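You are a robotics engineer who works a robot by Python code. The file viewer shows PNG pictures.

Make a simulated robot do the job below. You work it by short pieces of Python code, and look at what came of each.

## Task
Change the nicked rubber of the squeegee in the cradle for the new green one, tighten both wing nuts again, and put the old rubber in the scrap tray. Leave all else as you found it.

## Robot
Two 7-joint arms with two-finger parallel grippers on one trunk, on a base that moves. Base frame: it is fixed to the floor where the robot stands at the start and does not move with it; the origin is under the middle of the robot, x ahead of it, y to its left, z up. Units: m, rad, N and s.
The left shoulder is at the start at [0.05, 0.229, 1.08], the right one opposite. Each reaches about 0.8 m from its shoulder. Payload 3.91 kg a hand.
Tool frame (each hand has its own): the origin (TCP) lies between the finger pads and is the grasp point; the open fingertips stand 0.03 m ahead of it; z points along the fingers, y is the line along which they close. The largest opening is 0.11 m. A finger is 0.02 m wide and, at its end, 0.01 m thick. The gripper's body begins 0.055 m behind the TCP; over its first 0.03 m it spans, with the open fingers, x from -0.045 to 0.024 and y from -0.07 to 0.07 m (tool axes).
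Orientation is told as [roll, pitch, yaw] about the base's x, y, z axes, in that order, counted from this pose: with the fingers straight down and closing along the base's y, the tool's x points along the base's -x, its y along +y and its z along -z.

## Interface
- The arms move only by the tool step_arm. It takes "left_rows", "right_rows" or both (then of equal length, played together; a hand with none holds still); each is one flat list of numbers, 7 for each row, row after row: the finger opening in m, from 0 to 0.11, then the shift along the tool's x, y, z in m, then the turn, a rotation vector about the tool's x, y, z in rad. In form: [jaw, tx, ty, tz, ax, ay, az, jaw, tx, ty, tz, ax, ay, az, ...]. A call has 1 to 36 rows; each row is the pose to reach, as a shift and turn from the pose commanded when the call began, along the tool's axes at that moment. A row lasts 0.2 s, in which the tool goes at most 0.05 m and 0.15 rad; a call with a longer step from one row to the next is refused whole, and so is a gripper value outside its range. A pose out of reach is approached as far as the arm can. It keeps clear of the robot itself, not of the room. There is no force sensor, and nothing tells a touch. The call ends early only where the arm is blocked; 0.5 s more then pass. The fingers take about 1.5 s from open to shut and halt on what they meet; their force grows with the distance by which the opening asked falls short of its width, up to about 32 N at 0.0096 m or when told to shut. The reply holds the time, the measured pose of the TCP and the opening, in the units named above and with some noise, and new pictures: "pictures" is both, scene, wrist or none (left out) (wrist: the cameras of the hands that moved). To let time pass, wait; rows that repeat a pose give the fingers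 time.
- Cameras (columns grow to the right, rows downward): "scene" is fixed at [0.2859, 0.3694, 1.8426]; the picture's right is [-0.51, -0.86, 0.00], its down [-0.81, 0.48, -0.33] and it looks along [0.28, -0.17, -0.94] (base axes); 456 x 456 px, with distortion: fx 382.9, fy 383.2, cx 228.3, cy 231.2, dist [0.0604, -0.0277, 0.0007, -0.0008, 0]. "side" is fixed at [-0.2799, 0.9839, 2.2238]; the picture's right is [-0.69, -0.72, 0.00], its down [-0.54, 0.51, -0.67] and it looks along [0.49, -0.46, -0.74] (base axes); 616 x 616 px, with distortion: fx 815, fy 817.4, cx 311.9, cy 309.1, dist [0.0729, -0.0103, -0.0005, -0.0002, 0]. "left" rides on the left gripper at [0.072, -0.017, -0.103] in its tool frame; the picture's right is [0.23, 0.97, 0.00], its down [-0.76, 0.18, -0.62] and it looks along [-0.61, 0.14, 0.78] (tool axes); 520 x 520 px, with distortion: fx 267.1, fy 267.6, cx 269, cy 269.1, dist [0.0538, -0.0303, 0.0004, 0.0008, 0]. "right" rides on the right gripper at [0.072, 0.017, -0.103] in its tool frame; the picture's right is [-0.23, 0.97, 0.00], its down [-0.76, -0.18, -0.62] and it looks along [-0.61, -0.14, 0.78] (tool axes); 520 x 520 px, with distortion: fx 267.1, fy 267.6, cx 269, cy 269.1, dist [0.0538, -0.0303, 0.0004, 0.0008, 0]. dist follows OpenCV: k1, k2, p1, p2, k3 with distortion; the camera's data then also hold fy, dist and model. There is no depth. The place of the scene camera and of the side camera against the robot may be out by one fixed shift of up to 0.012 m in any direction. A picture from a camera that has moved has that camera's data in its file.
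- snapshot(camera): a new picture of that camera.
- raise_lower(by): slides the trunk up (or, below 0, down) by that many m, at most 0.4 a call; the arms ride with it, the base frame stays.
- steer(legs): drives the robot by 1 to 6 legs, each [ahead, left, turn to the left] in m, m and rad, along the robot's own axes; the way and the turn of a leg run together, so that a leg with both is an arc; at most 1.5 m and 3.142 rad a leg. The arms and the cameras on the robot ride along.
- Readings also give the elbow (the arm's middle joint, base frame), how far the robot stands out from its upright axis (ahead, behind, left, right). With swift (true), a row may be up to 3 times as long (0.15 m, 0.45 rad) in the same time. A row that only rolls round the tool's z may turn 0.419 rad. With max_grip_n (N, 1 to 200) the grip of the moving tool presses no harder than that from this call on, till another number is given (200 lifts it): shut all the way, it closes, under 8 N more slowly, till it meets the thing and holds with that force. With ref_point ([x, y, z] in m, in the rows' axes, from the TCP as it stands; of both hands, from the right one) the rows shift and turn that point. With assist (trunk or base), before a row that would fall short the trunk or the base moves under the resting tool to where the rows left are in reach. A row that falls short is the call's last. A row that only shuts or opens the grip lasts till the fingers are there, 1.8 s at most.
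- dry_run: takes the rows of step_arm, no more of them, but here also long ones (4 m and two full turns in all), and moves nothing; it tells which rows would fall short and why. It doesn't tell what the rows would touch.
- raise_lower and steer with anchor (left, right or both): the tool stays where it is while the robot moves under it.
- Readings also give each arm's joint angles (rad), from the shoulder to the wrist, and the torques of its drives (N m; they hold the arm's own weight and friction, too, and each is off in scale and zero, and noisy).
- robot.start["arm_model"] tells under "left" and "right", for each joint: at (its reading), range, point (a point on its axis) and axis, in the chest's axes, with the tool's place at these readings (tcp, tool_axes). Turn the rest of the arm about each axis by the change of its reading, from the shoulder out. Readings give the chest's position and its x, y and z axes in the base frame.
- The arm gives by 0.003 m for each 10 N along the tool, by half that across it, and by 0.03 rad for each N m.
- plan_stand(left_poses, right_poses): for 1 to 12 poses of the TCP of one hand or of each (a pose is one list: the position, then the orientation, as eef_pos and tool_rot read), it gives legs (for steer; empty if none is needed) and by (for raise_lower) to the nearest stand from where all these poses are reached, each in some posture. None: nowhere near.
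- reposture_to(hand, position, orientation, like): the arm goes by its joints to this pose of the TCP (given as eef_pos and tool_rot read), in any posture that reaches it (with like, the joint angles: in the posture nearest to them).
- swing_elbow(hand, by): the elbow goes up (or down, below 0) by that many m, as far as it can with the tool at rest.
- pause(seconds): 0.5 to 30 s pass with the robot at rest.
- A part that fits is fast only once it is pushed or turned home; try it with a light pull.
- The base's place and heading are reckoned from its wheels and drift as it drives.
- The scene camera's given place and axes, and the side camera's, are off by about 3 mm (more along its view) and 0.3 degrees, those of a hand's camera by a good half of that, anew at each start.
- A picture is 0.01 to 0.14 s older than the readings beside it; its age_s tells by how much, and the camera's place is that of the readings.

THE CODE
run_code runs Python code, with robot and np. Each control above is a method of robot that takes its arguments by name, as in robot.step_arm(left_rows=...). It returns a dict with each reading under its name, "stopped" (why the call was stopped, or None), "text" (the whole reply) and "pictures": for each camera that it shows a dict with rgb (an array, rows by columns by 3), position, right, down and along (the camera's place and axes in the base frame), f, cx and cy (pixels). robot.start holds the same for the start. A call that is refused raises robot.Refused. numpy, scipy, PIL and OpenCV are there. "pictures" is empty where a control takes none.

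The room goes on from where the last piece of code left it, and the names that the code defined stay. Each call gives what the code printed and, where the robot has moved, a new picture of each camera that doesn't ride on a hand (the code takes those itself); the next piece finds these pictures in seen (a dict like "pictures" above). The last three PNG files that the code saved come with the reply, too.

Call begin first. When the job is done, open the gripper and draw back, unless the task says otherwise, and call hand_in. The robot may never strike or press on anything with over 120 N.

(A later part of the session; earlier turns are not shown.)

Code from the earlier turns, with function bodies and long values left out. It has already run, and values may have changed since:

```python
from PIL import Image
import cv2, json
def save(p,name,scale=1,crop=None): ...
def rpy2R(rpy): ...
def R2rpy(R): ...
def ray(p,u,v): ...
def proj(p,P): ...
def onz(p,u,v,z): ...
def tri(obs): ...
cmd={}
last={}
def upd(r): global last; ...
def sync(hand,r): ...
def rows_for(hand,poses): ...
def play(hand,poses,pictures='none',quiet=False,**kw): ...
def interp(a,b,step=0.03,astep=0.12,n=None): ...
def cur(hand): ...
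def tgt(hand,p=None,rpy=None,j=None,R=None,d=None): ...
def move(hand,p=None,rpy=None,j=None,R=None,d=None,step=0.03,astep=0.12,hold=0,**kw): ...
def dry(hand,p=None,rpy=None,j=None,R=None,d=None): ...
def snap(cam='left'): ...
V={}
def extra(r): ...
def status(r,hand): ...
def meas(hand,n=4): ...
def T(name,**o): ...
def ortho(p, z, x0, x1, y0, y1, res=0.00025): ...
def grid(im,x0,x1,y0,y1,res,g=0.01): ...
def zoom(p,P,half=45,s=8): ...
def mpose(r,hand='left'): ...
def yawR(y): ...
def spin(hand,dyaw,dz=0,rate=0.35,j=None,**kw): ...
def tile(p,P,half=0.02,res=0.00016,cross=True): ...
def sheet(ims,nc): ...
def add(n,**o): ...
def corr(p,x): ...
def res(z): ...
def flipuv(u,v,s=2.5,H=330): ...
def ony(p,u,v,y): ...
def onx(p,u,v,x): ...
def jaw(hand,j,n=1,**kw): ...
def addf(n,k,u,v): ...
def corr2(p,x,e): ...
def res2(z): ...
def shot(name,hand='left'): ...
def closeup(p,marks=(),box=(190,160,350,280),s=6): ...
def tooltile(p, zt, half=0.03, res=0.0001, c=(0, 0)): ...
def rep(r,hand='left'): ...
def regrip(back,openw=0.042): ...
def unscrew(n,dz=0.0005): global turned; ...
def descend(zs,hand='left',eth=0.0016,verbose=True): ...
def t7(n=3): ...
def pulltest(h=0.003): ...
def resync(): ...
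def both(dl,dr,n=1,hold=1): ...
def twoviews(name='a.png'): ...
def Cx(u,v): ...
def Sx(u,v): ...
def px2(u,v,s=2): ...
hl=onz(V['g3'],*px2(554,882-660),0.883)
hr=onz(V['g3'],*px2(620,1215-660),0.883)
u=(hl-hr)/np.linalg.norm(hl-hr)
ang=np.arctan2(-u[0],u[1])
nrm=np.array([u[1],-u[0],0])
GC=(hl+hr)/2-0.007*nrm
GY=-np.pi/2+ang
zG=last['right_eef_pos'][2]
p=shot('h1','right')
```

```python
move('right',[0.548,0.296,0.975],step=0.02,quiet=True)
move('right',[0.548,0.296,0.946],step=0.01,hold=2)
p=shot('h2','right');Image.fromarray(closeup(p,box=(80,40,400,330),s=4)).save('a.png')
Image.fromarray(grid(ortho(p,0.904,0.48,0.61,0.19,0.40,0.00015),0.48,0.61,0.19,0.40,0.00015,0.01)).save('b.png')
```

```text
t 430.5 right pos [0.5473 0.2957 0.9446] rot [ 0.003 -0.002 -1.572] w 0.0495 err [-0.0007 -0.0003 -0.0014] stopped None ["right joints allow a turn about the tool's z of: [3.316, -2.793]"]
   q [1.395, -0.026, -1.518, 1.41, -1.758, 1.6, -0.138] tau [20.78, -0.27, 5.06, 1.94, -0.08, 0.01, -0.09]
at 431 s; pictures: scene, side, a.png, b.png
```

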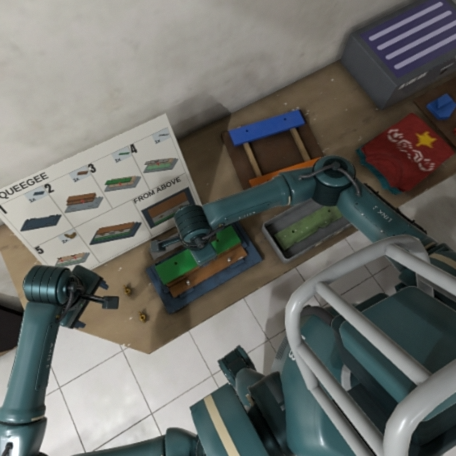

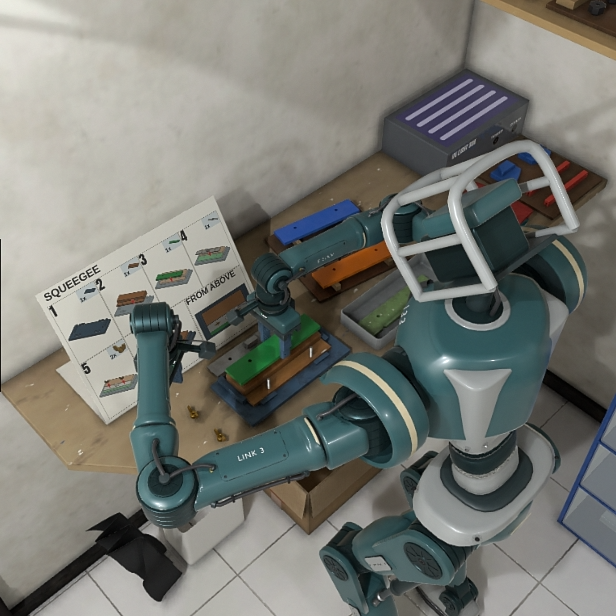

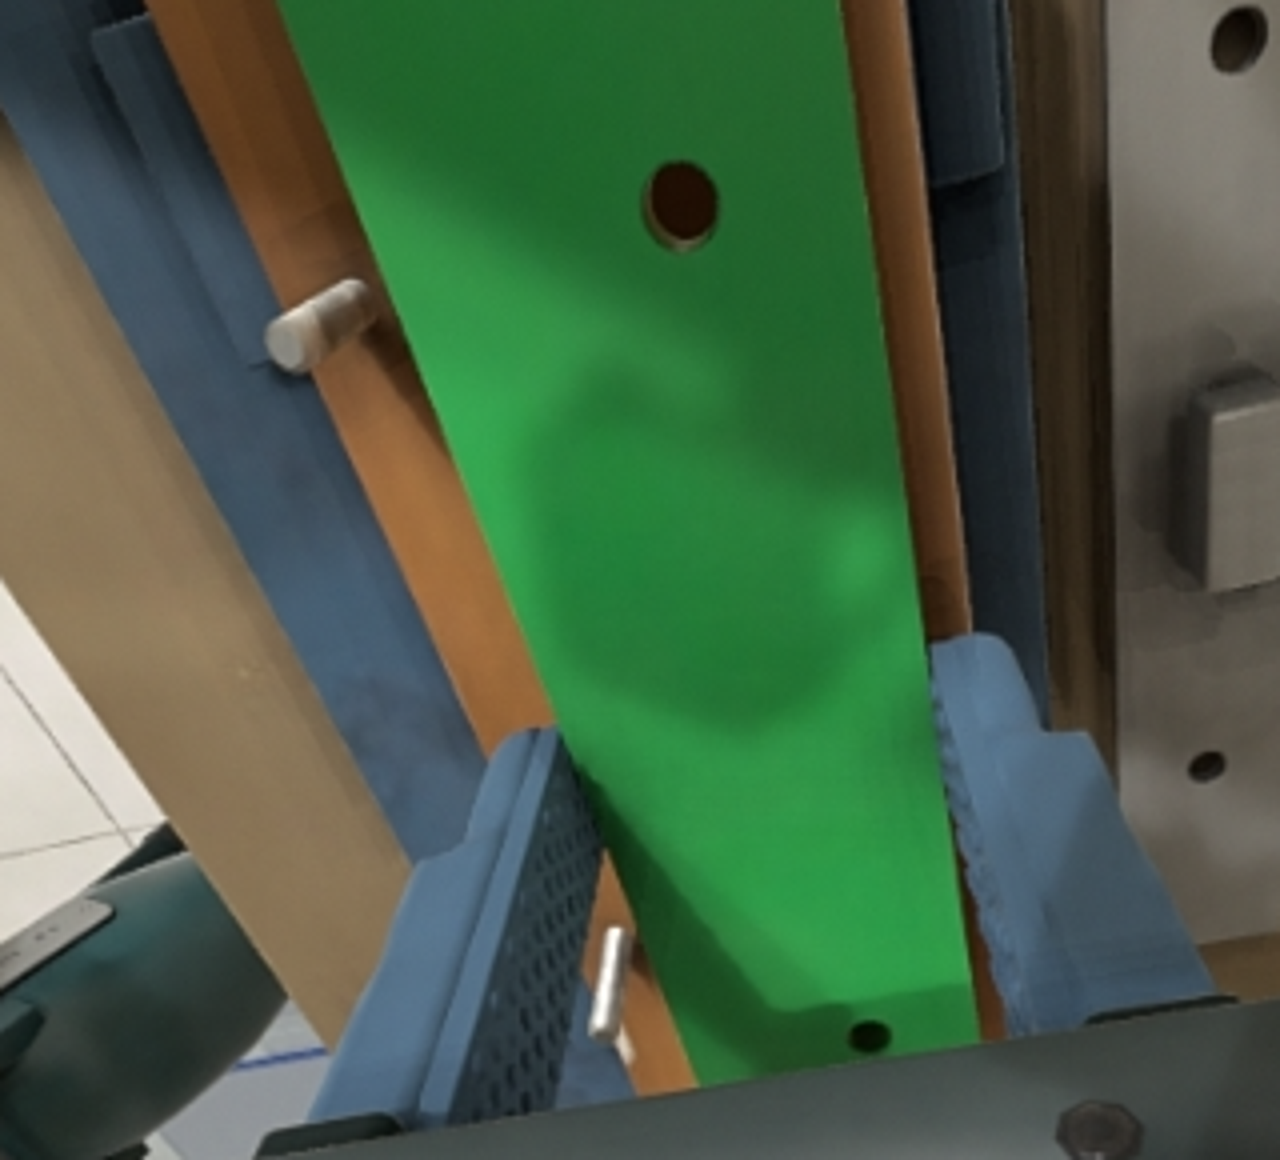

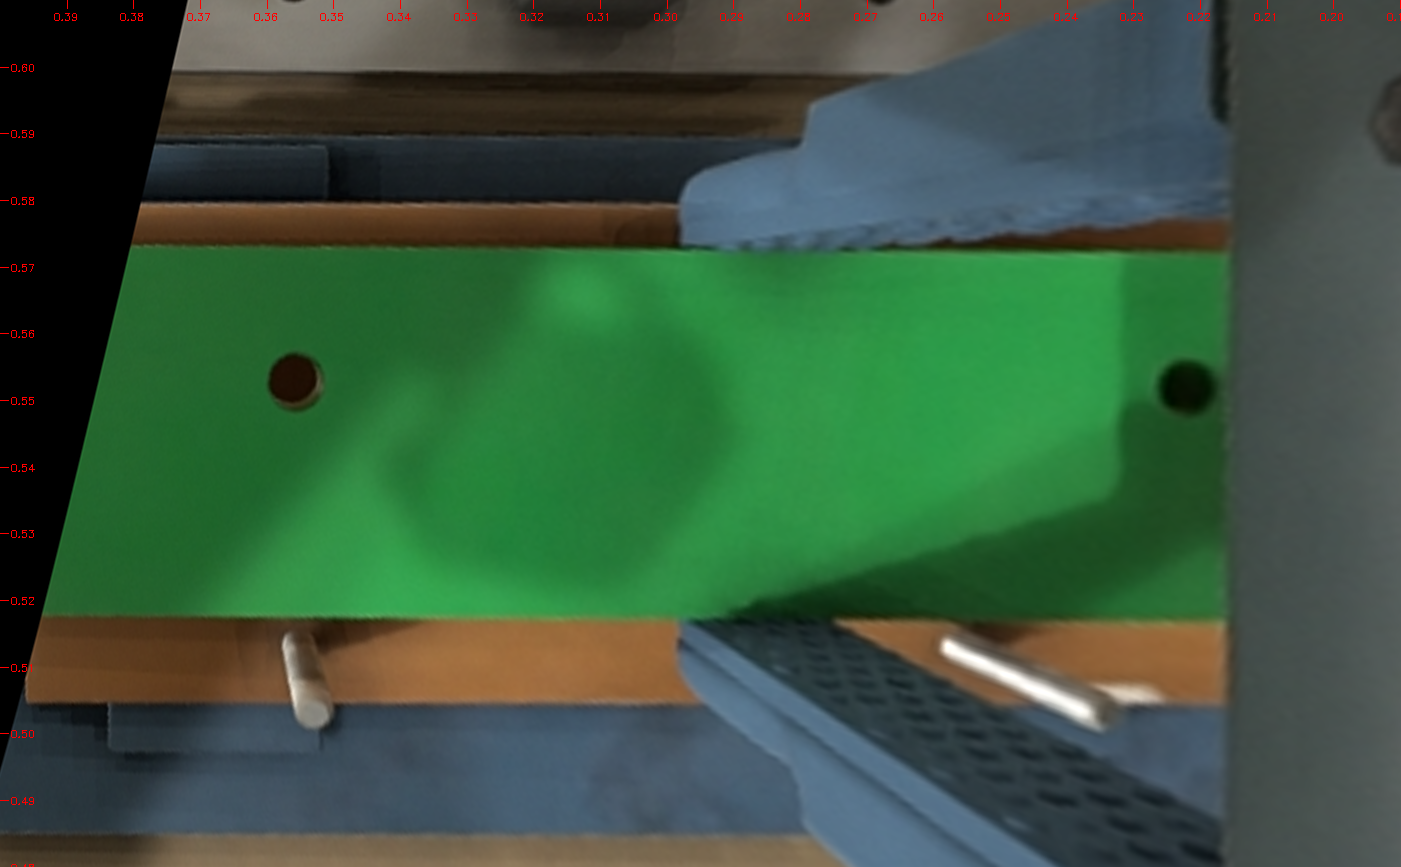

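```python
p=V['h2']
def pc(u,v,box=(80,40),s=4): return box[0]+(u+.5)/s-.5,box[1]+(v+.5)/s-.5
def pair(p,a,b,L=0.12):
    zs=np.linspace(0.86,0.95,901);d=[abs(np.linalg.norm(onz(p,*a,z)-onz(p,*b,z))-L) for z in zs];z=zs[int(np.argmin(d))]
    return onz(p,*a,z),onz(p,*b,z)
H=pair(p,pc(681,206),pc(870,1037));S_=pair(p,pc(287,347),pc(602,1034));print(H,S_)
d=(S_[0]+S_[1]-H[0]-H[1])/2;print(d)
P=p['tp']+d;print('target tcp',P)
move('right',[P[0],P[1],0.946],step=0.012,hold=1,quiet=True)
move('right',[P[0],P[1],0.9425],step=0.004,hold=2)
p=shot('h3','right')
def holes(p):
    return np.hstack([closeup(p,box=(230,72,270,112),s=14),closeup(p,box=(277,279,317,319),s=14)])
Image.fromarray(holes(p)).save('a.png')
Image.fromarray(grid(ortho(p,0.89,0.45,0.60,0.19,0.40,0.00015),0.45,0.60,0.19,0.40,0.00015,0.01)).save('b.png')
```

```text
(array([0.554 , 0.3569, 0.9189]), array([0.5533, 0.2369, 0.9189])) (array([0.5023, 0.3527, 0.9021]), array([0.5021, 0.2327, 0.9021]))
[-0.0514 -0.0042 -0.0168]
target tcp [0.4959 0.2915 0.9278]
t 432.8 right pos [0.4968 0.291  0.9428] rot [ 0.003 -0.003 -1.572] w 0.0495 err [ 0.0009 -0.0005  0.0003] stopped None ["right joints allow a turn about the tool's z of: [3.142, -2.967]"]
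   q [1.374, 0.007, -1.538, 1.616, -1.768, 1.614, 0.035] tau [19.27, -0.13, 4.96, 2.3, -0.13, 0.01, -0.09]
at 433 s; pictures: scene, side, a.png, b.png
```

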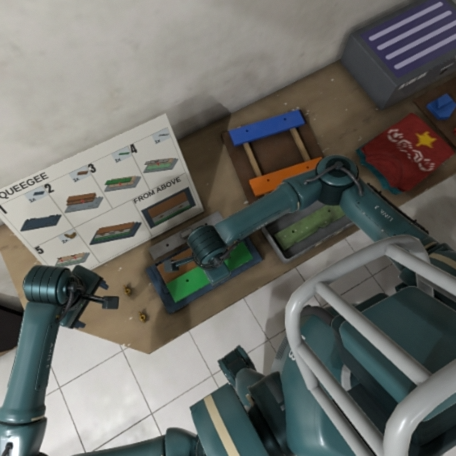

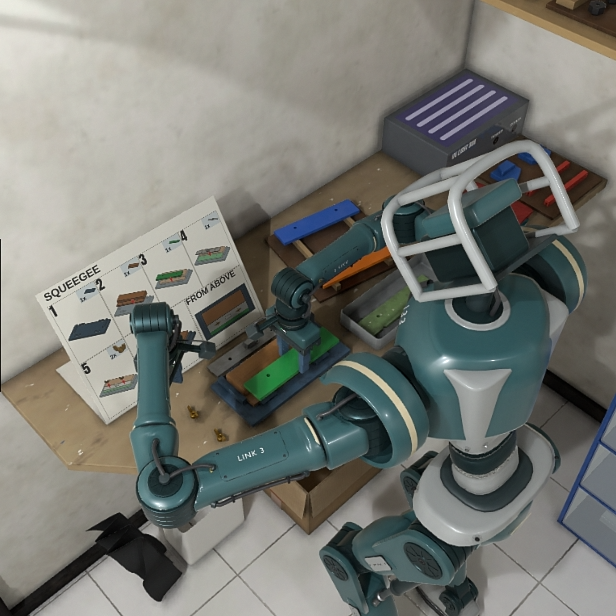

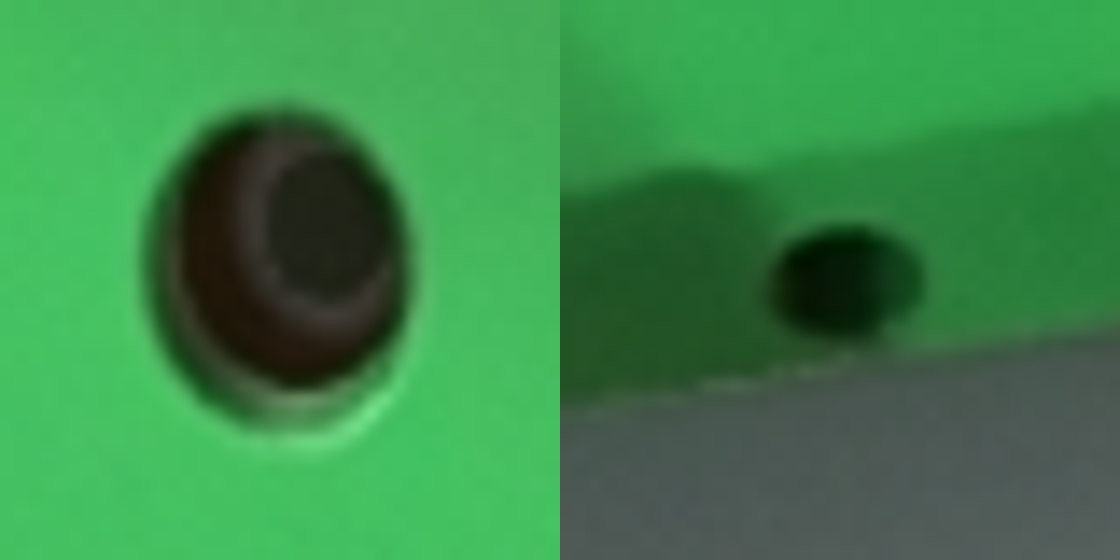

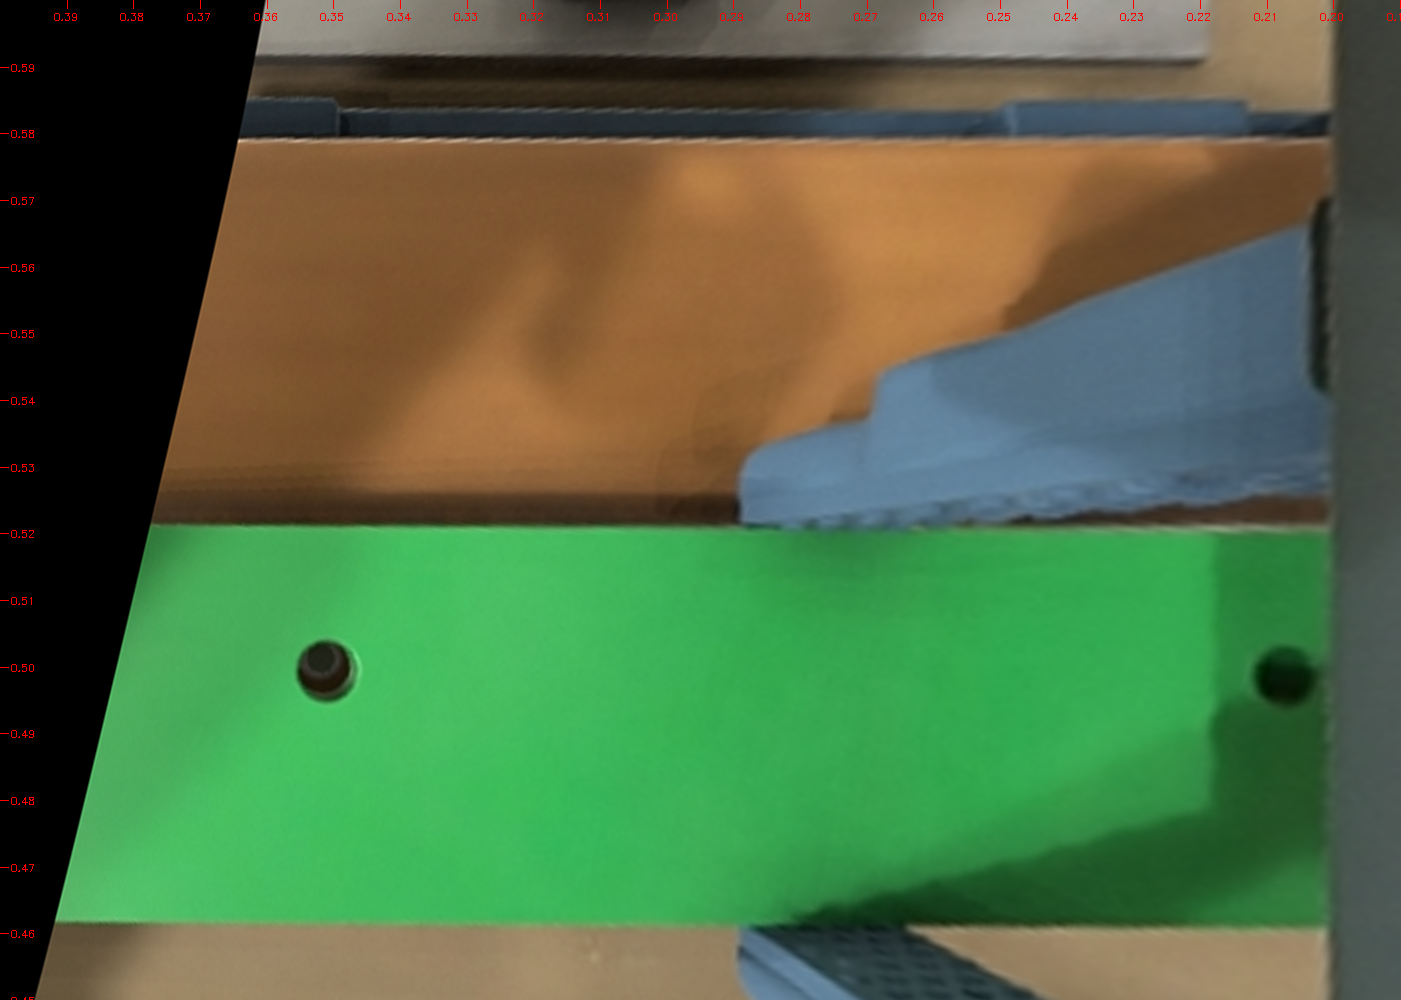

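```python
move('right',[0.4963,0.2913,0.940],[0,0,-np.pi/2+0.003],hold=1,quiet=True)
ims=[]
hit=False
for z in np.arange(0.9385,0.9225,-0.0015):
    r=move('right',[0.4963,0.2913,z],hold=1,quiet=True);rep(r,'right')
    ims.append(cv2.resize(holes(shot('x','right')),None,fx=0.35,fy=0.35))
    if r['right_eef_pos'][2]-z>0.0022 or r['right_joint torques'][0]<16.8: hit=True;break
print(hit)
Image.fromarray(sheet(ims,3)).save('a.png')
```

```text
t 434.0 p [0.4957 0.2904 0.9394] e(mm) [-0.6 -0.9  0.9] yaw -1.562 erot [-0.004 -0.002  0.006] w 0.0495 q7 0.024 tau [18.92, -0.16, 5.16, 2.14, -0.15, 0.01, -0.12]
t 434.5 p [0.4967 0.2899 0.9369] e(mm) [ 0.4 -1.4 -0.1] yaw -1.562 erot [-0.004 -0.002  0.006] w 0.0495 q7 0.023 tau [18.6, -0.72, 4.82, 2.3, -0.18, 0.02, -0.1]
t 435.1 p [0.4961 0.2908 0.9349] e(mm) [-0.2 -0.5 -0.6] yaw -1.562 erot [-0.004 -0.002  0.006] w 0.0495 q7 0.023 tau [18.95, -1.1, 5.12, 2.06, -0.17, -0.02, -0.14]
t 435.7 p [0.4961 0.291  0.9344] e(mm) [-0.2 -0.3  0.4] yaw -1.562 erot [-0.004 -0.002  0.006] w 0.0495 q7 0.021 tau [18.38, -0.76, 4.71, 1.94, -0.19, -0.06, -0.12]
t 436.3 p [0.4967 0.2919 0.9335] e(mm) [0.4 0.6 1. ] yaw -1.562 erot [-0.004 -0.002  0.006] w 0.0495 q7 0.021 tau [18.42, -0.48, 4.8, 2.02, -0.28, -0.06, -0.12]
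t 436.8 p [0.4956 0.2909 0.9308] e(mm) [-0.7 -0.4 -0.2] yaw -1.562 erot [-0.004 -0.002  0.006] w 0.0495 q7 0.019 tau [18.76, -0.31, 5.17, 2.23, -0.18, 0.02, -0.09]
t 437.4 p [0.4951 0.2933 0.9295] e(mm) [-1.2  2.  -0. ] yaw -1.560 erot [-0.004 -0.002  0.008] w 0.0495 q7 0.021 tau [19.78, -0.16, 5.37, 2.02, -0.07, 0.02, -0.15]
t 437.9 p [0.4951 0.293  0.9283] e(mm) [-1.2  1.7  0.3] yaw -1.562 erot [-0.004 -0.002  0.006] w 0.0495 q7 0.019 tau [19.15, -0.46, 4.85, 1.95, -0.14, 0.0, -0.11]
t 438.4 p [0.4961 0.2917 0.9269] e(mm) [-0.2  0.4  0.4] yaw -1.562 erot [-0.004 -0.002  0.006] w 0.0495 q7 0.017 tau [18.79, -0.38, 4.87, 2.21, -0.14, -0.02, -0.07]
t 438.9 p [0.4951 0.2916 0.9253] e(mm) [-1.2  0.3  0.3] yaw -1.562 erot [-0.004 -0.002  0.006] w 0.0495 q7 0.017 tau [19.09, -0.28, 4.94, 2.23, -0.16, -0.05, -0.1]
t 439.4 p [0.4974 0.2914 0.9227] e(mm) [ 1.1  0.1 -0.8] yaw -1.562 erot [-0.004 -0.002  0.006] w 0.0495 q7 0.017 tau [19.19, -0.36, 5.26, 2.21, -0.05, 0.02, -0.06]
False
at 439 s; pictures: scene, side, a.png
```

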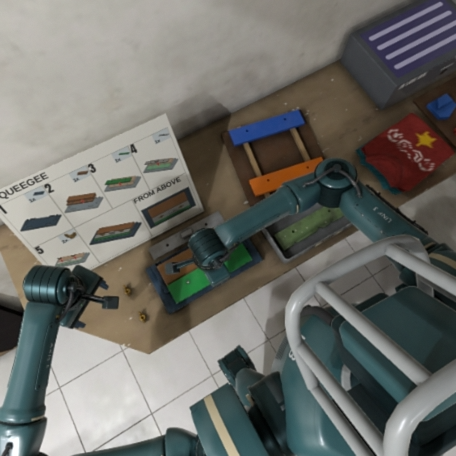

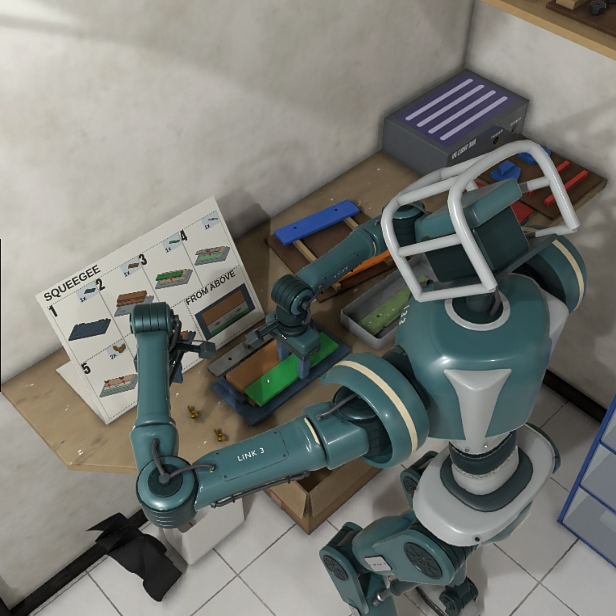

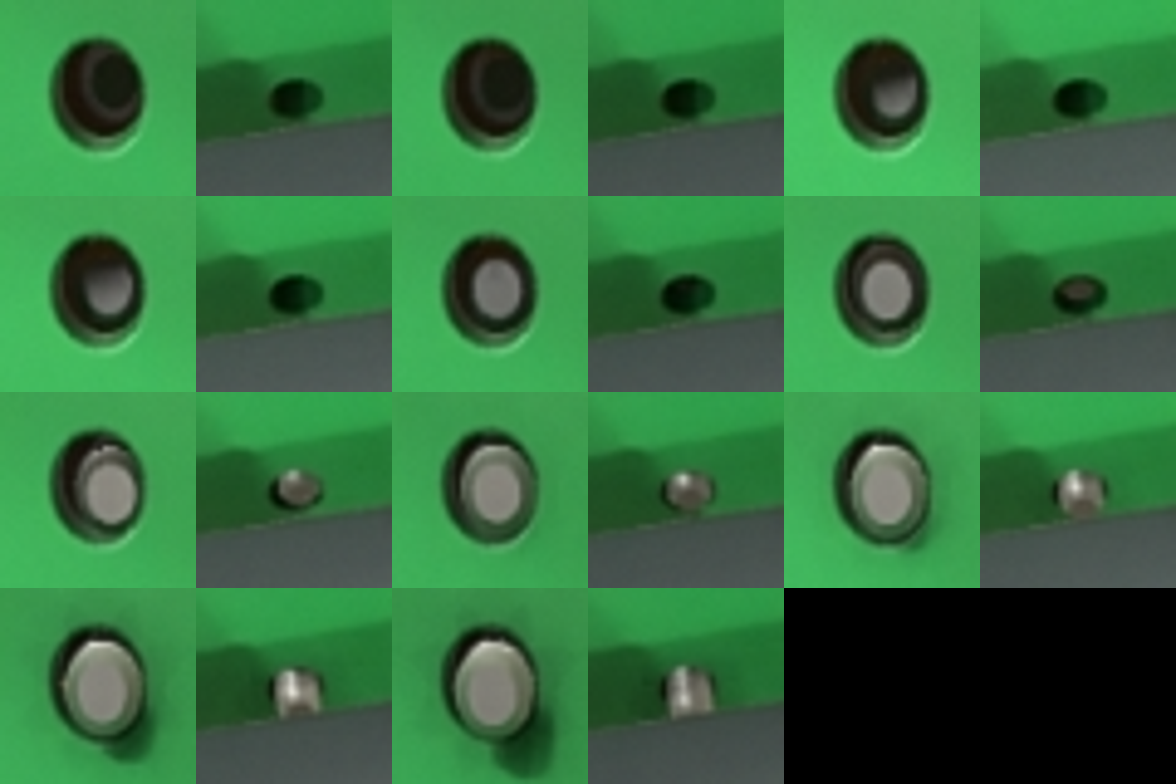

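```python
descend(np.arange(0.9225,0.918,-0.001),'right',0.0012)
move('right',[0.4963,0.2913,last['right_eef_pos'][2]+0.0005],hold=1,quiet=True)
for j in (0.044,0.0475,0.051,0.056): r=jaw('right',j,quiet=True);print(r['right_gripper_width'])
play('right',[cur('right')]*3,quiet=True)
a=closeup(shot('h4','right'),box=(0,0,520,330),s=2)
move('right',d=[0,0,0.03],step=0.01,hold=1,quiet=True)
p=shot('h5','right');b=closeup(p,box=(0,0,520,330),s=2)
Image.fromarray(np.vstack([a,b])).save('a.png')
s=robot.snapshot(camera='side')['pictures']['side'];save(s,'b.png',5,(200,290,380,440))
```

```text
z 0.9225 [0.4967, 0.292, 0.922] e -0.5 19.01 5.11
  z 0.9215 [0.4967, 0.292, 0.9218] e 0.3 18.72 4.94
  z 0.9205 [0.4966, 0.292, 0.9216] e 1.1 18.32 4.45
  z 0.9195 [0.4966, 0.292, 0.9215] e 2.0 16.59 3.87
0.0496
0.0498
0.051
0.0561
at 447 s; pictures: scene, side, a.png, b.png
```

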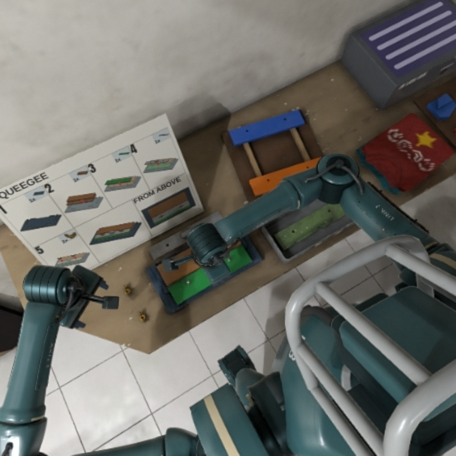

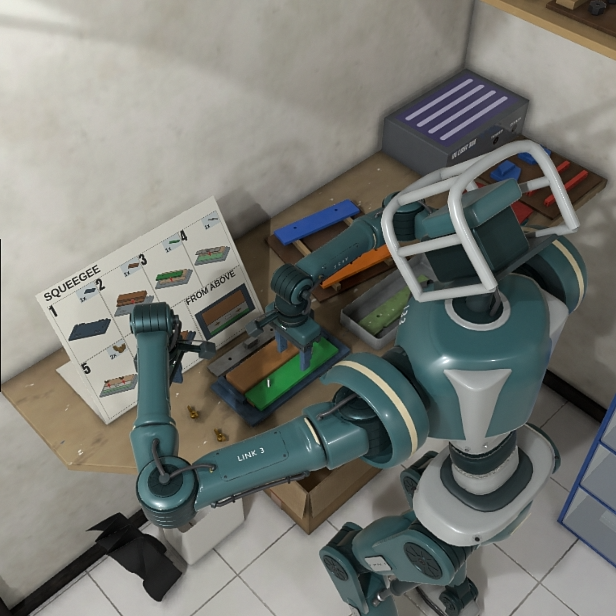

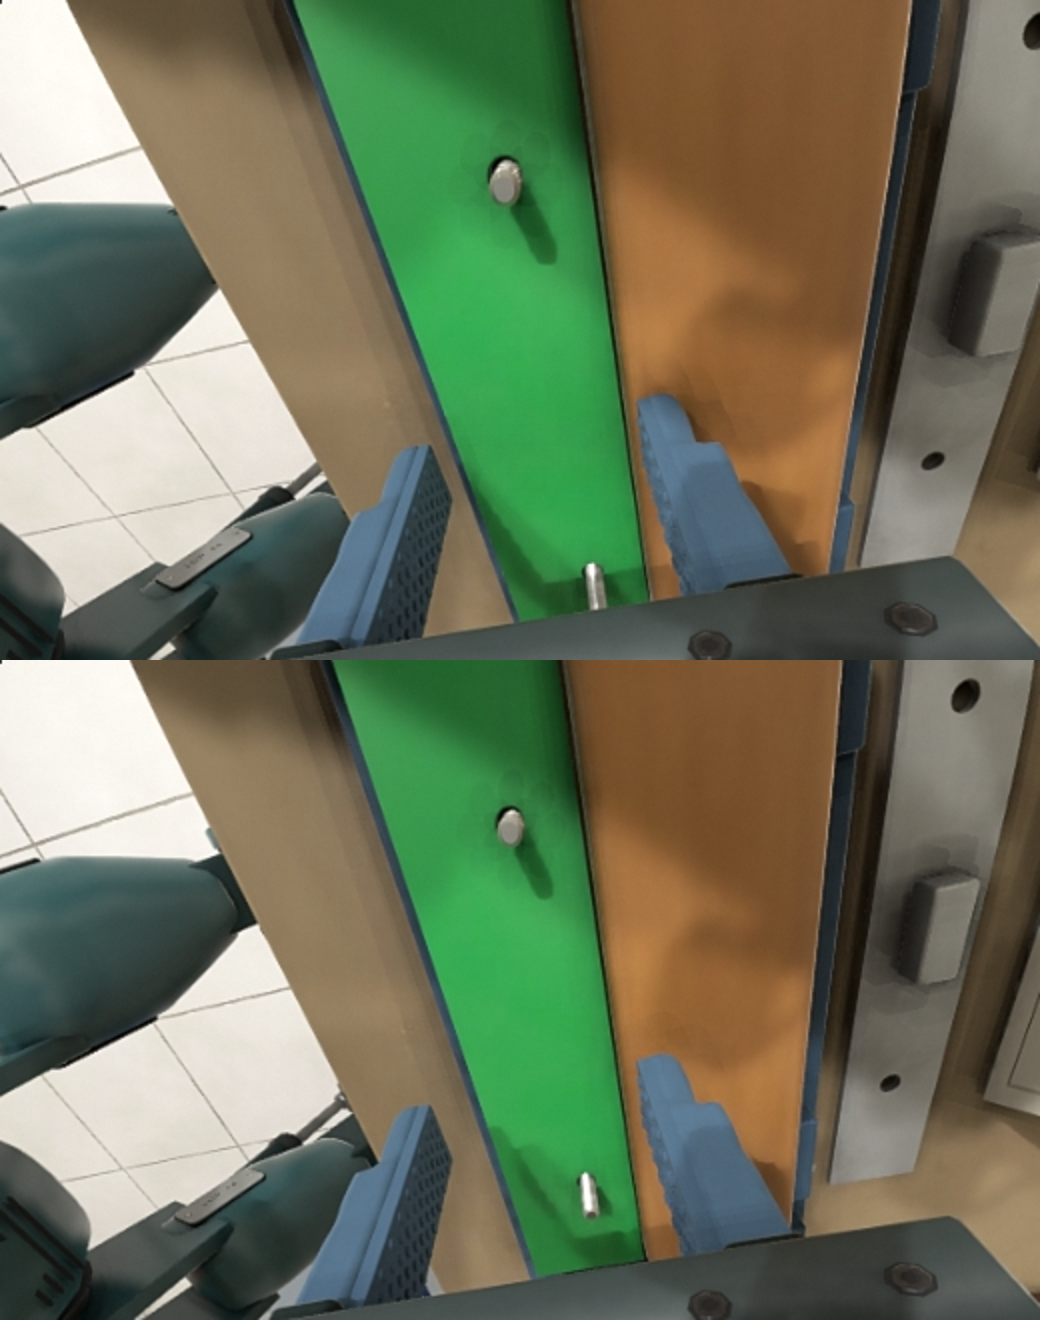

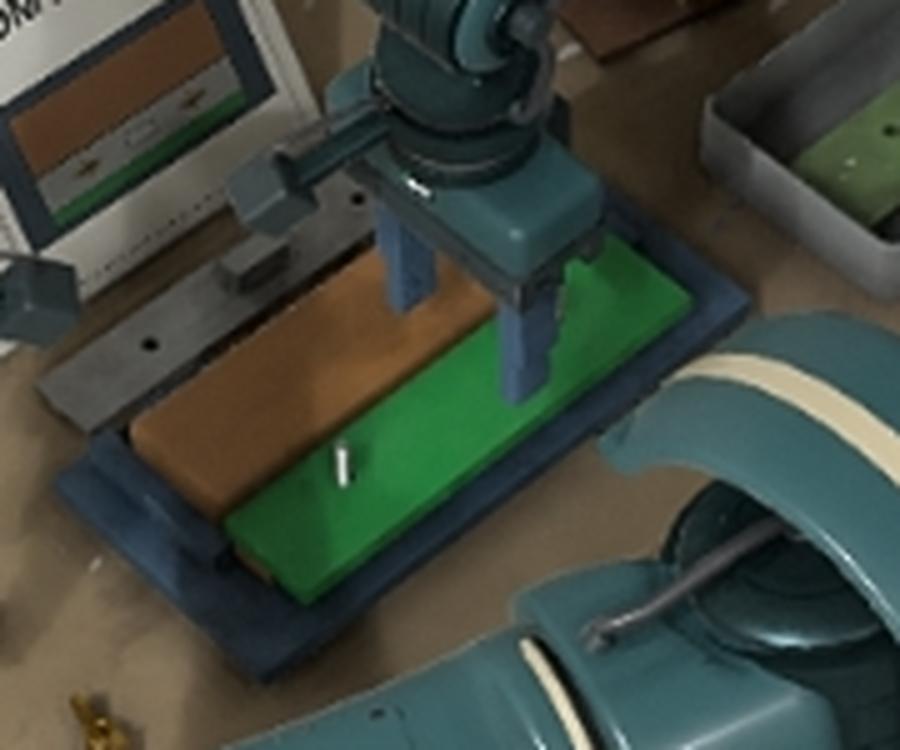

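```python
move('right',[0.503,0.293,0.93],j=0.0,step=0.01,hold=5,quiet=True)
for y in (0.293,0.383,0.205):
    if y!=0.293:
        move('right',[0.503,cmd['right']['p'][1],0.948],step=0.012,quiet=True);move('right',[0.503,y,0.948],step=0.02,quiet=True)
    move('right',[0.503,y,0.919],step=0.007,hold=1,quiet=True)
    descend(np.arange(0.916,0.9095,-0.0012),'right',0.0025,verbose=False);rep(last,'right')
move('right',d=[0,0,0.06],step=0.015,quiet=True)
move('right',[0.50,0.02,1.08],[0,0,0],j=0.11,quiet=True)
move('left',[0.55,0.45,1.05],[0,0,0.3],quiet=True)
r=robot.steer(legs=[[-0.11,0,0],[0,-0.19,0]]);print(r['robot x, y, heading'],r['stopped'],r['chest position'])
resync()
move('left',[0.52,0.295,0.955],[0,0,0],j=0.11,hold=2);p=shot('n1')
Image.fromarray(closeup(p,box=(0,0,520,330),s=3)).save('a.png')
Image.fromarray(np.vstack([grid(ortho(V[k],0.8845,0.45,0.56,0.14,0.45,0.0002),0.45,0.56,0.14,0.45,0.0002,0.01) for k in ('o1','n1')])).save('b.png')
```

```text
t 452.1 p [0.5017 0.292  0.9132] e(mm) [-1.3 -1.   3.2] yaw -1.564 erot [-0.001 -0.002  0.004] w 0.0002 q7 -0.009 tau [14.37, -0.46, 3.01, 1.79, -0.14, -0.19, -0.08]
t 458.4 p [0.503  0.3825 0.9142] e(mm) [ 0.  -0.5  3. ] yaw -1.564 erot [-0.003 -0.002  0.004] w 0.0002 q7 -0.073 tau [16.1, -0.66, 3.93, 2.15, -0.07, -0.06, -0.12]
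t 466.2 p [0.5025 0.2047 0.9137] e(mm) [-0.5 -0.3  3.7] yaw -1.564 erot [-0.001 -0.002  0.004] w 0.0002 q7 -0.028 tau [15.27, 0.62, 3.42, 1.78, -0.15, -0.19, -0.03]
[0.022, 0.0119, 0.003] None [0.0211, 0.0147, 1.1802]
t 477.2 left pos [0.518  0.2951 0.9544] rot [ 0.004  0.001 -0.001] w 0.11 err [-0.002   0.0001 -0.0006] stopped None ["left joints allow a turn about the tool's z of: [0.524, -5.411]"]
   q [1.326, 0.89, -1.339, 1.606, -1.724, 1.618, -2.452] tau [16.98, 2.88, 7.88, 0.07, -0.13, -0.11, -0.02]
at 477 s; pictures: scene, side, a.png, b.png
```

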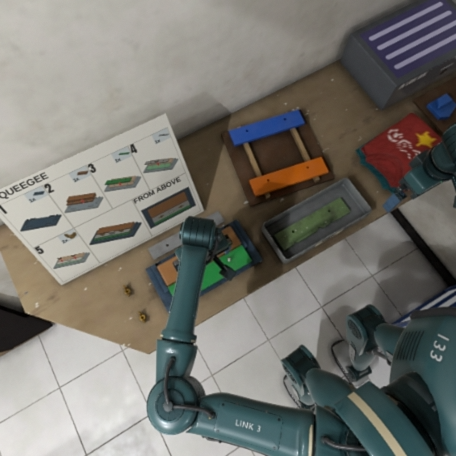

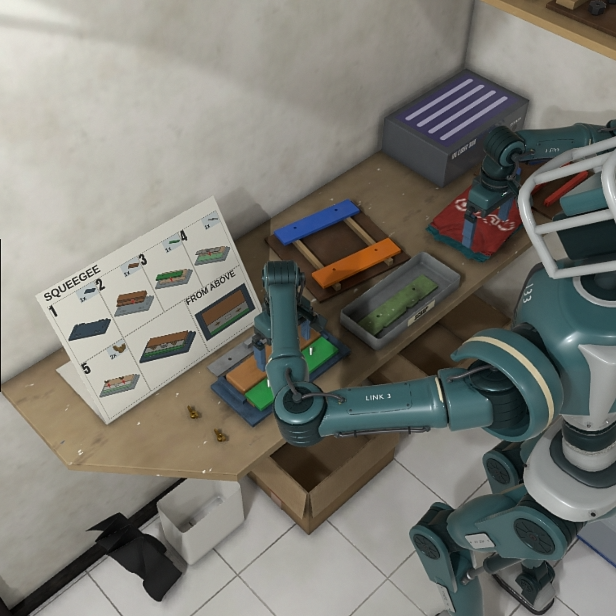

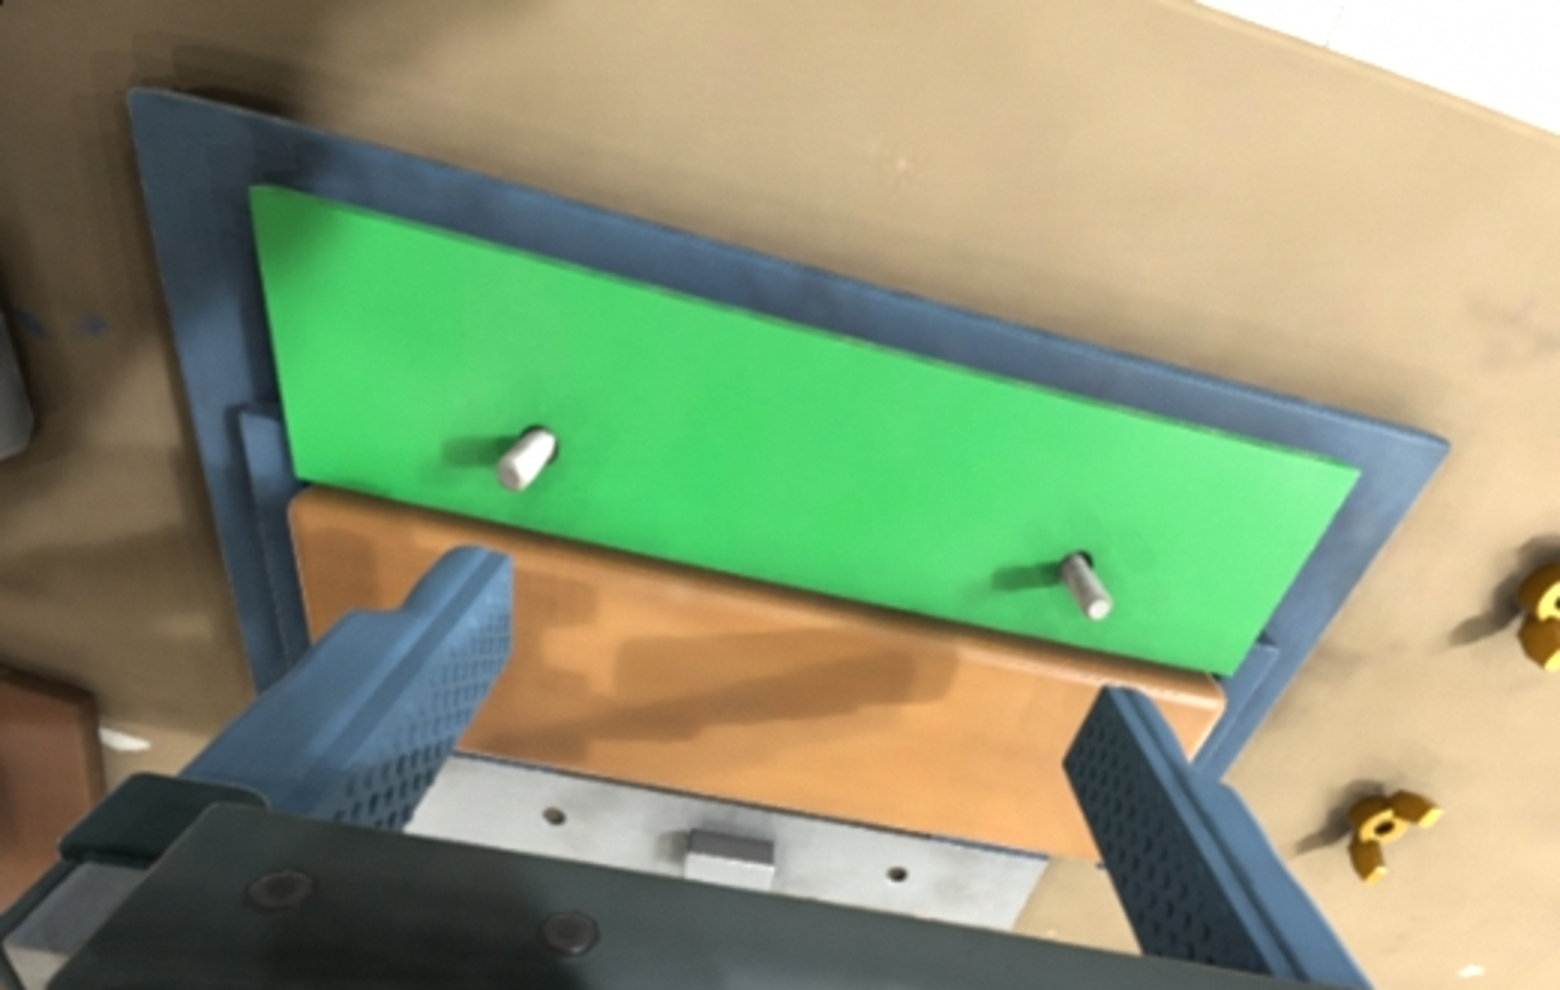

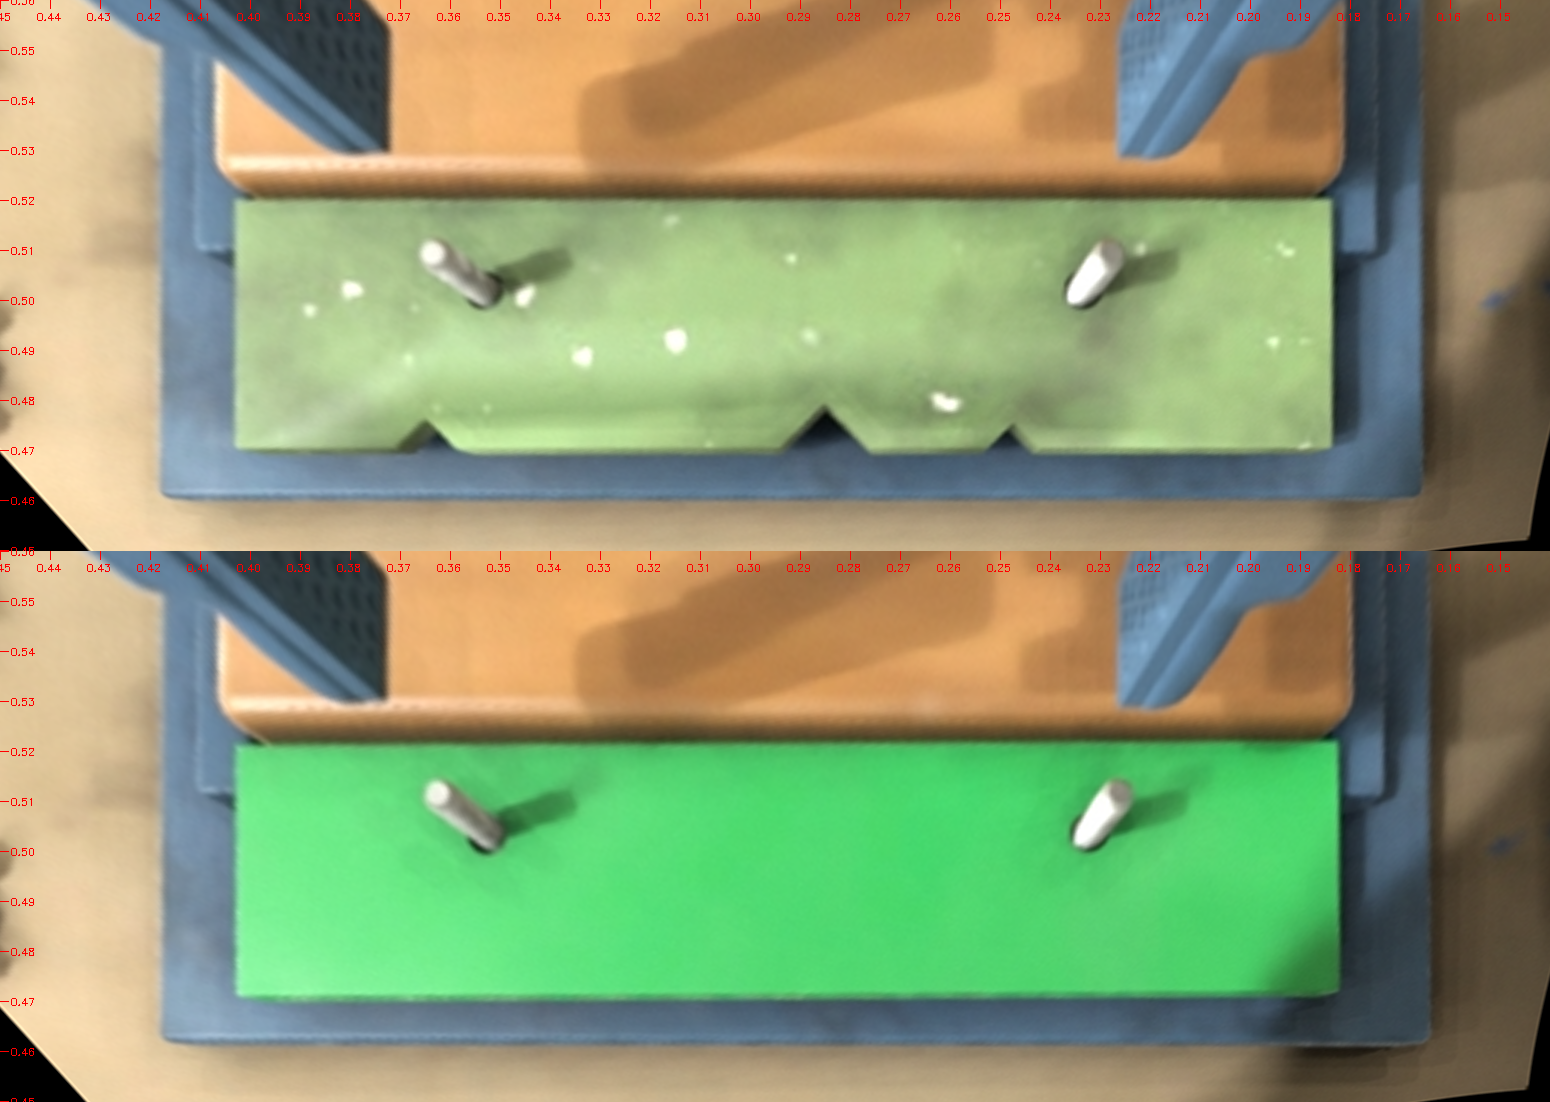

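```python
cmd['left']['p']=cmd['left']['p']+np.array([-0.0012,0,0])
move('left',[0.6322,0.2928,0.95],[0,0,0.003],j=0.045,step=0.02,hold=2,quiet=True)
move('left',[0.6322,0.2928,0.8872],step=0.01,hold=2)
p=shot('blk2')
Image.fromarray(np.hstack([tooltile(p,0.019),tooltile(V['strip_park'],0.019)])).save('b.png')
Image.fromarray(tooltile(p,0.033,0.12,0.0002)[450:750]).save('a.png')
```

```text
t 481.1 left pos [0.6323 0.2933 0.8877] rot [-0.006  0.     0.004] w 0.0452 err [0.0001 0.0005 0.0005] stopped None ["left joints allow a turn about the tool's z of: [0.175, -5.934]"]
   q [1.311, 0.497, -1.379, 0.841, -1.782, 1.468, -2.806] tau [22.31, 2.34, 5.65, 0.18, -0.05, 0.02, 0.0]
at 481 s; pictures: scene, side, b.png, a.png
```

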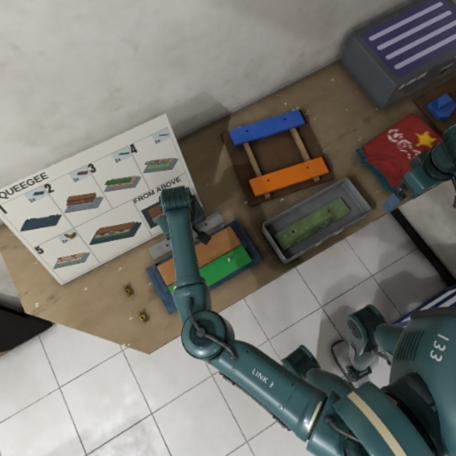

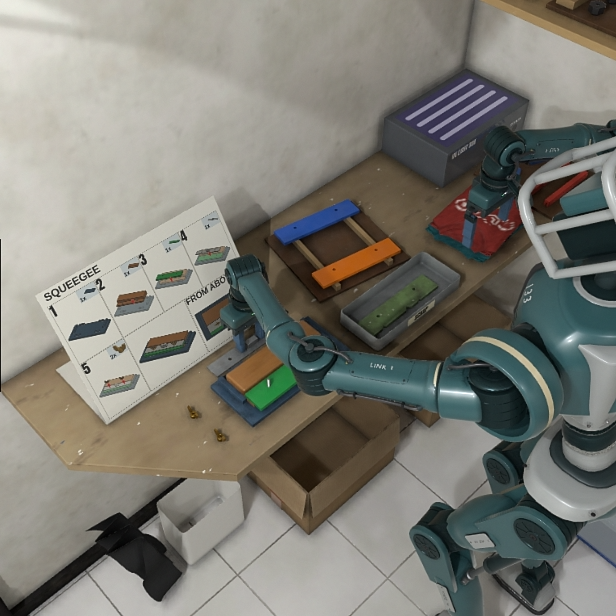

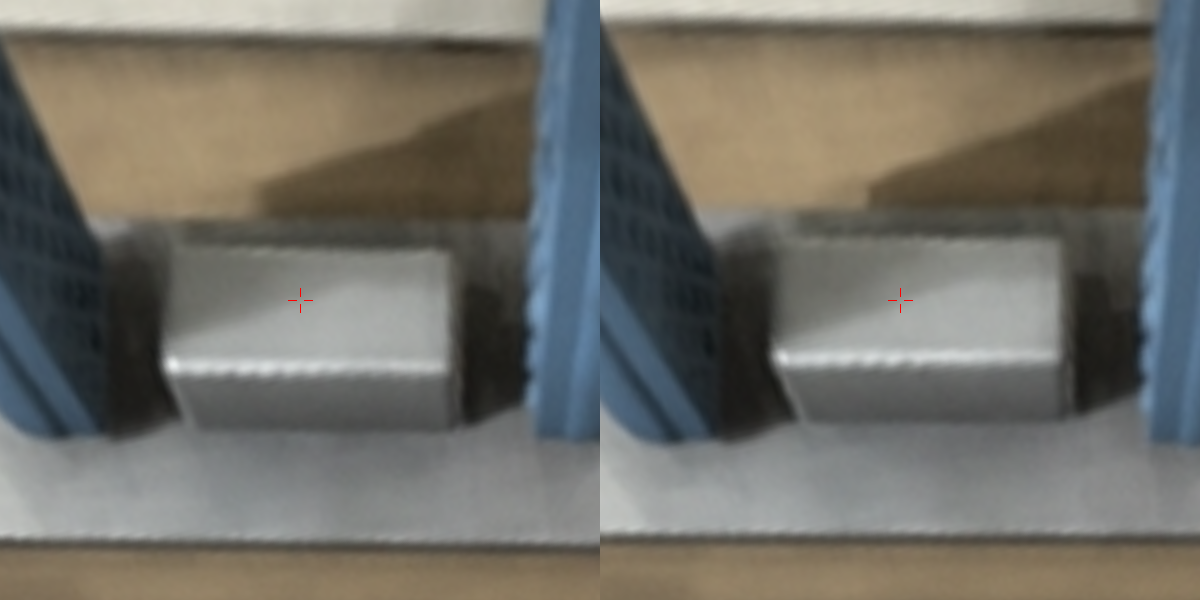

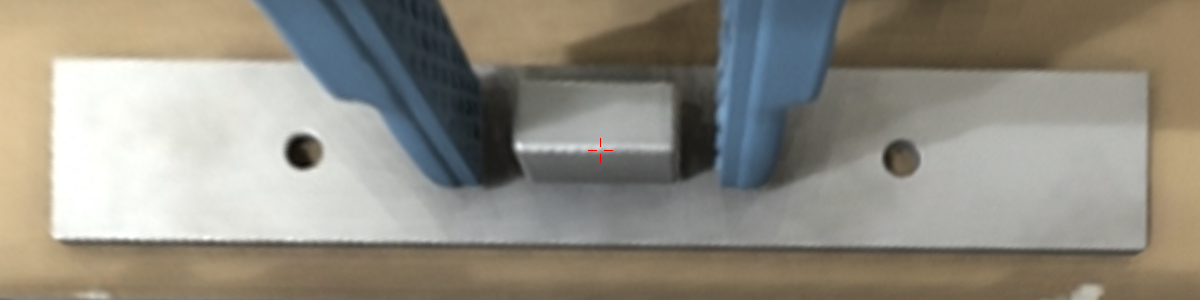

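```python
move('left',[0.6316,0.2928,0.887],[0,0,-0.004],hold=1,quiet=True)
r=jaw('left',0.0)
move('left',d=[0,0,0.065],step=0.012,quiet=True)
move('left',[0.535,0.293,0.952],[0,0,0.003],step=0.02,quiet=True)
move('left',[0.535,0.293,0.943],step=0.005,hold=2)
p=shot('st1');Image.fromarray(closeup(p,box=(110,120,410,270),s=5)).save('a.png')
Image.fromarray(grid(ortho(p,0.907,0.47,0.57,0.17,0.42,0.00016),0.47,0.57,0.17,0.42,0.00016,0.01)).save('b.png')
```

```text
t 482.4 left pos [0.6324 0.2934 0.8878] rot [-0.002  0.    -0.004] w 0.029 err [0.0008 0.0006 0.0008] stopped None ["left joints allow a turn about the tool's z of: [0.175, -5.934]"]
   q [1.311, 0.497, -1.379, 0.841, -1.78, 1.468, -2.813] tau [21.8, 2.0, 5.56, 0.23, -0.1, 0.01, -0.1]
t 486.3 left pos [0.5348 0.2928 0.9429] rot [0.001 0.003 0.005] w 0.029 err [-0.0002 -0.0002 -0.0001] stopped None ["left joints allow a turn about the tool's z of: [0.524, -5.585]"]
   q [1.319, 0.841, -1.353, 1.517, -1.738, 1.595, -2.482] tau [18.05, 1.85, 8.47, -0.26, -0.06, -0.04, -0.13]
at 486 s; pictures: scene, side, a.png, b.png
```

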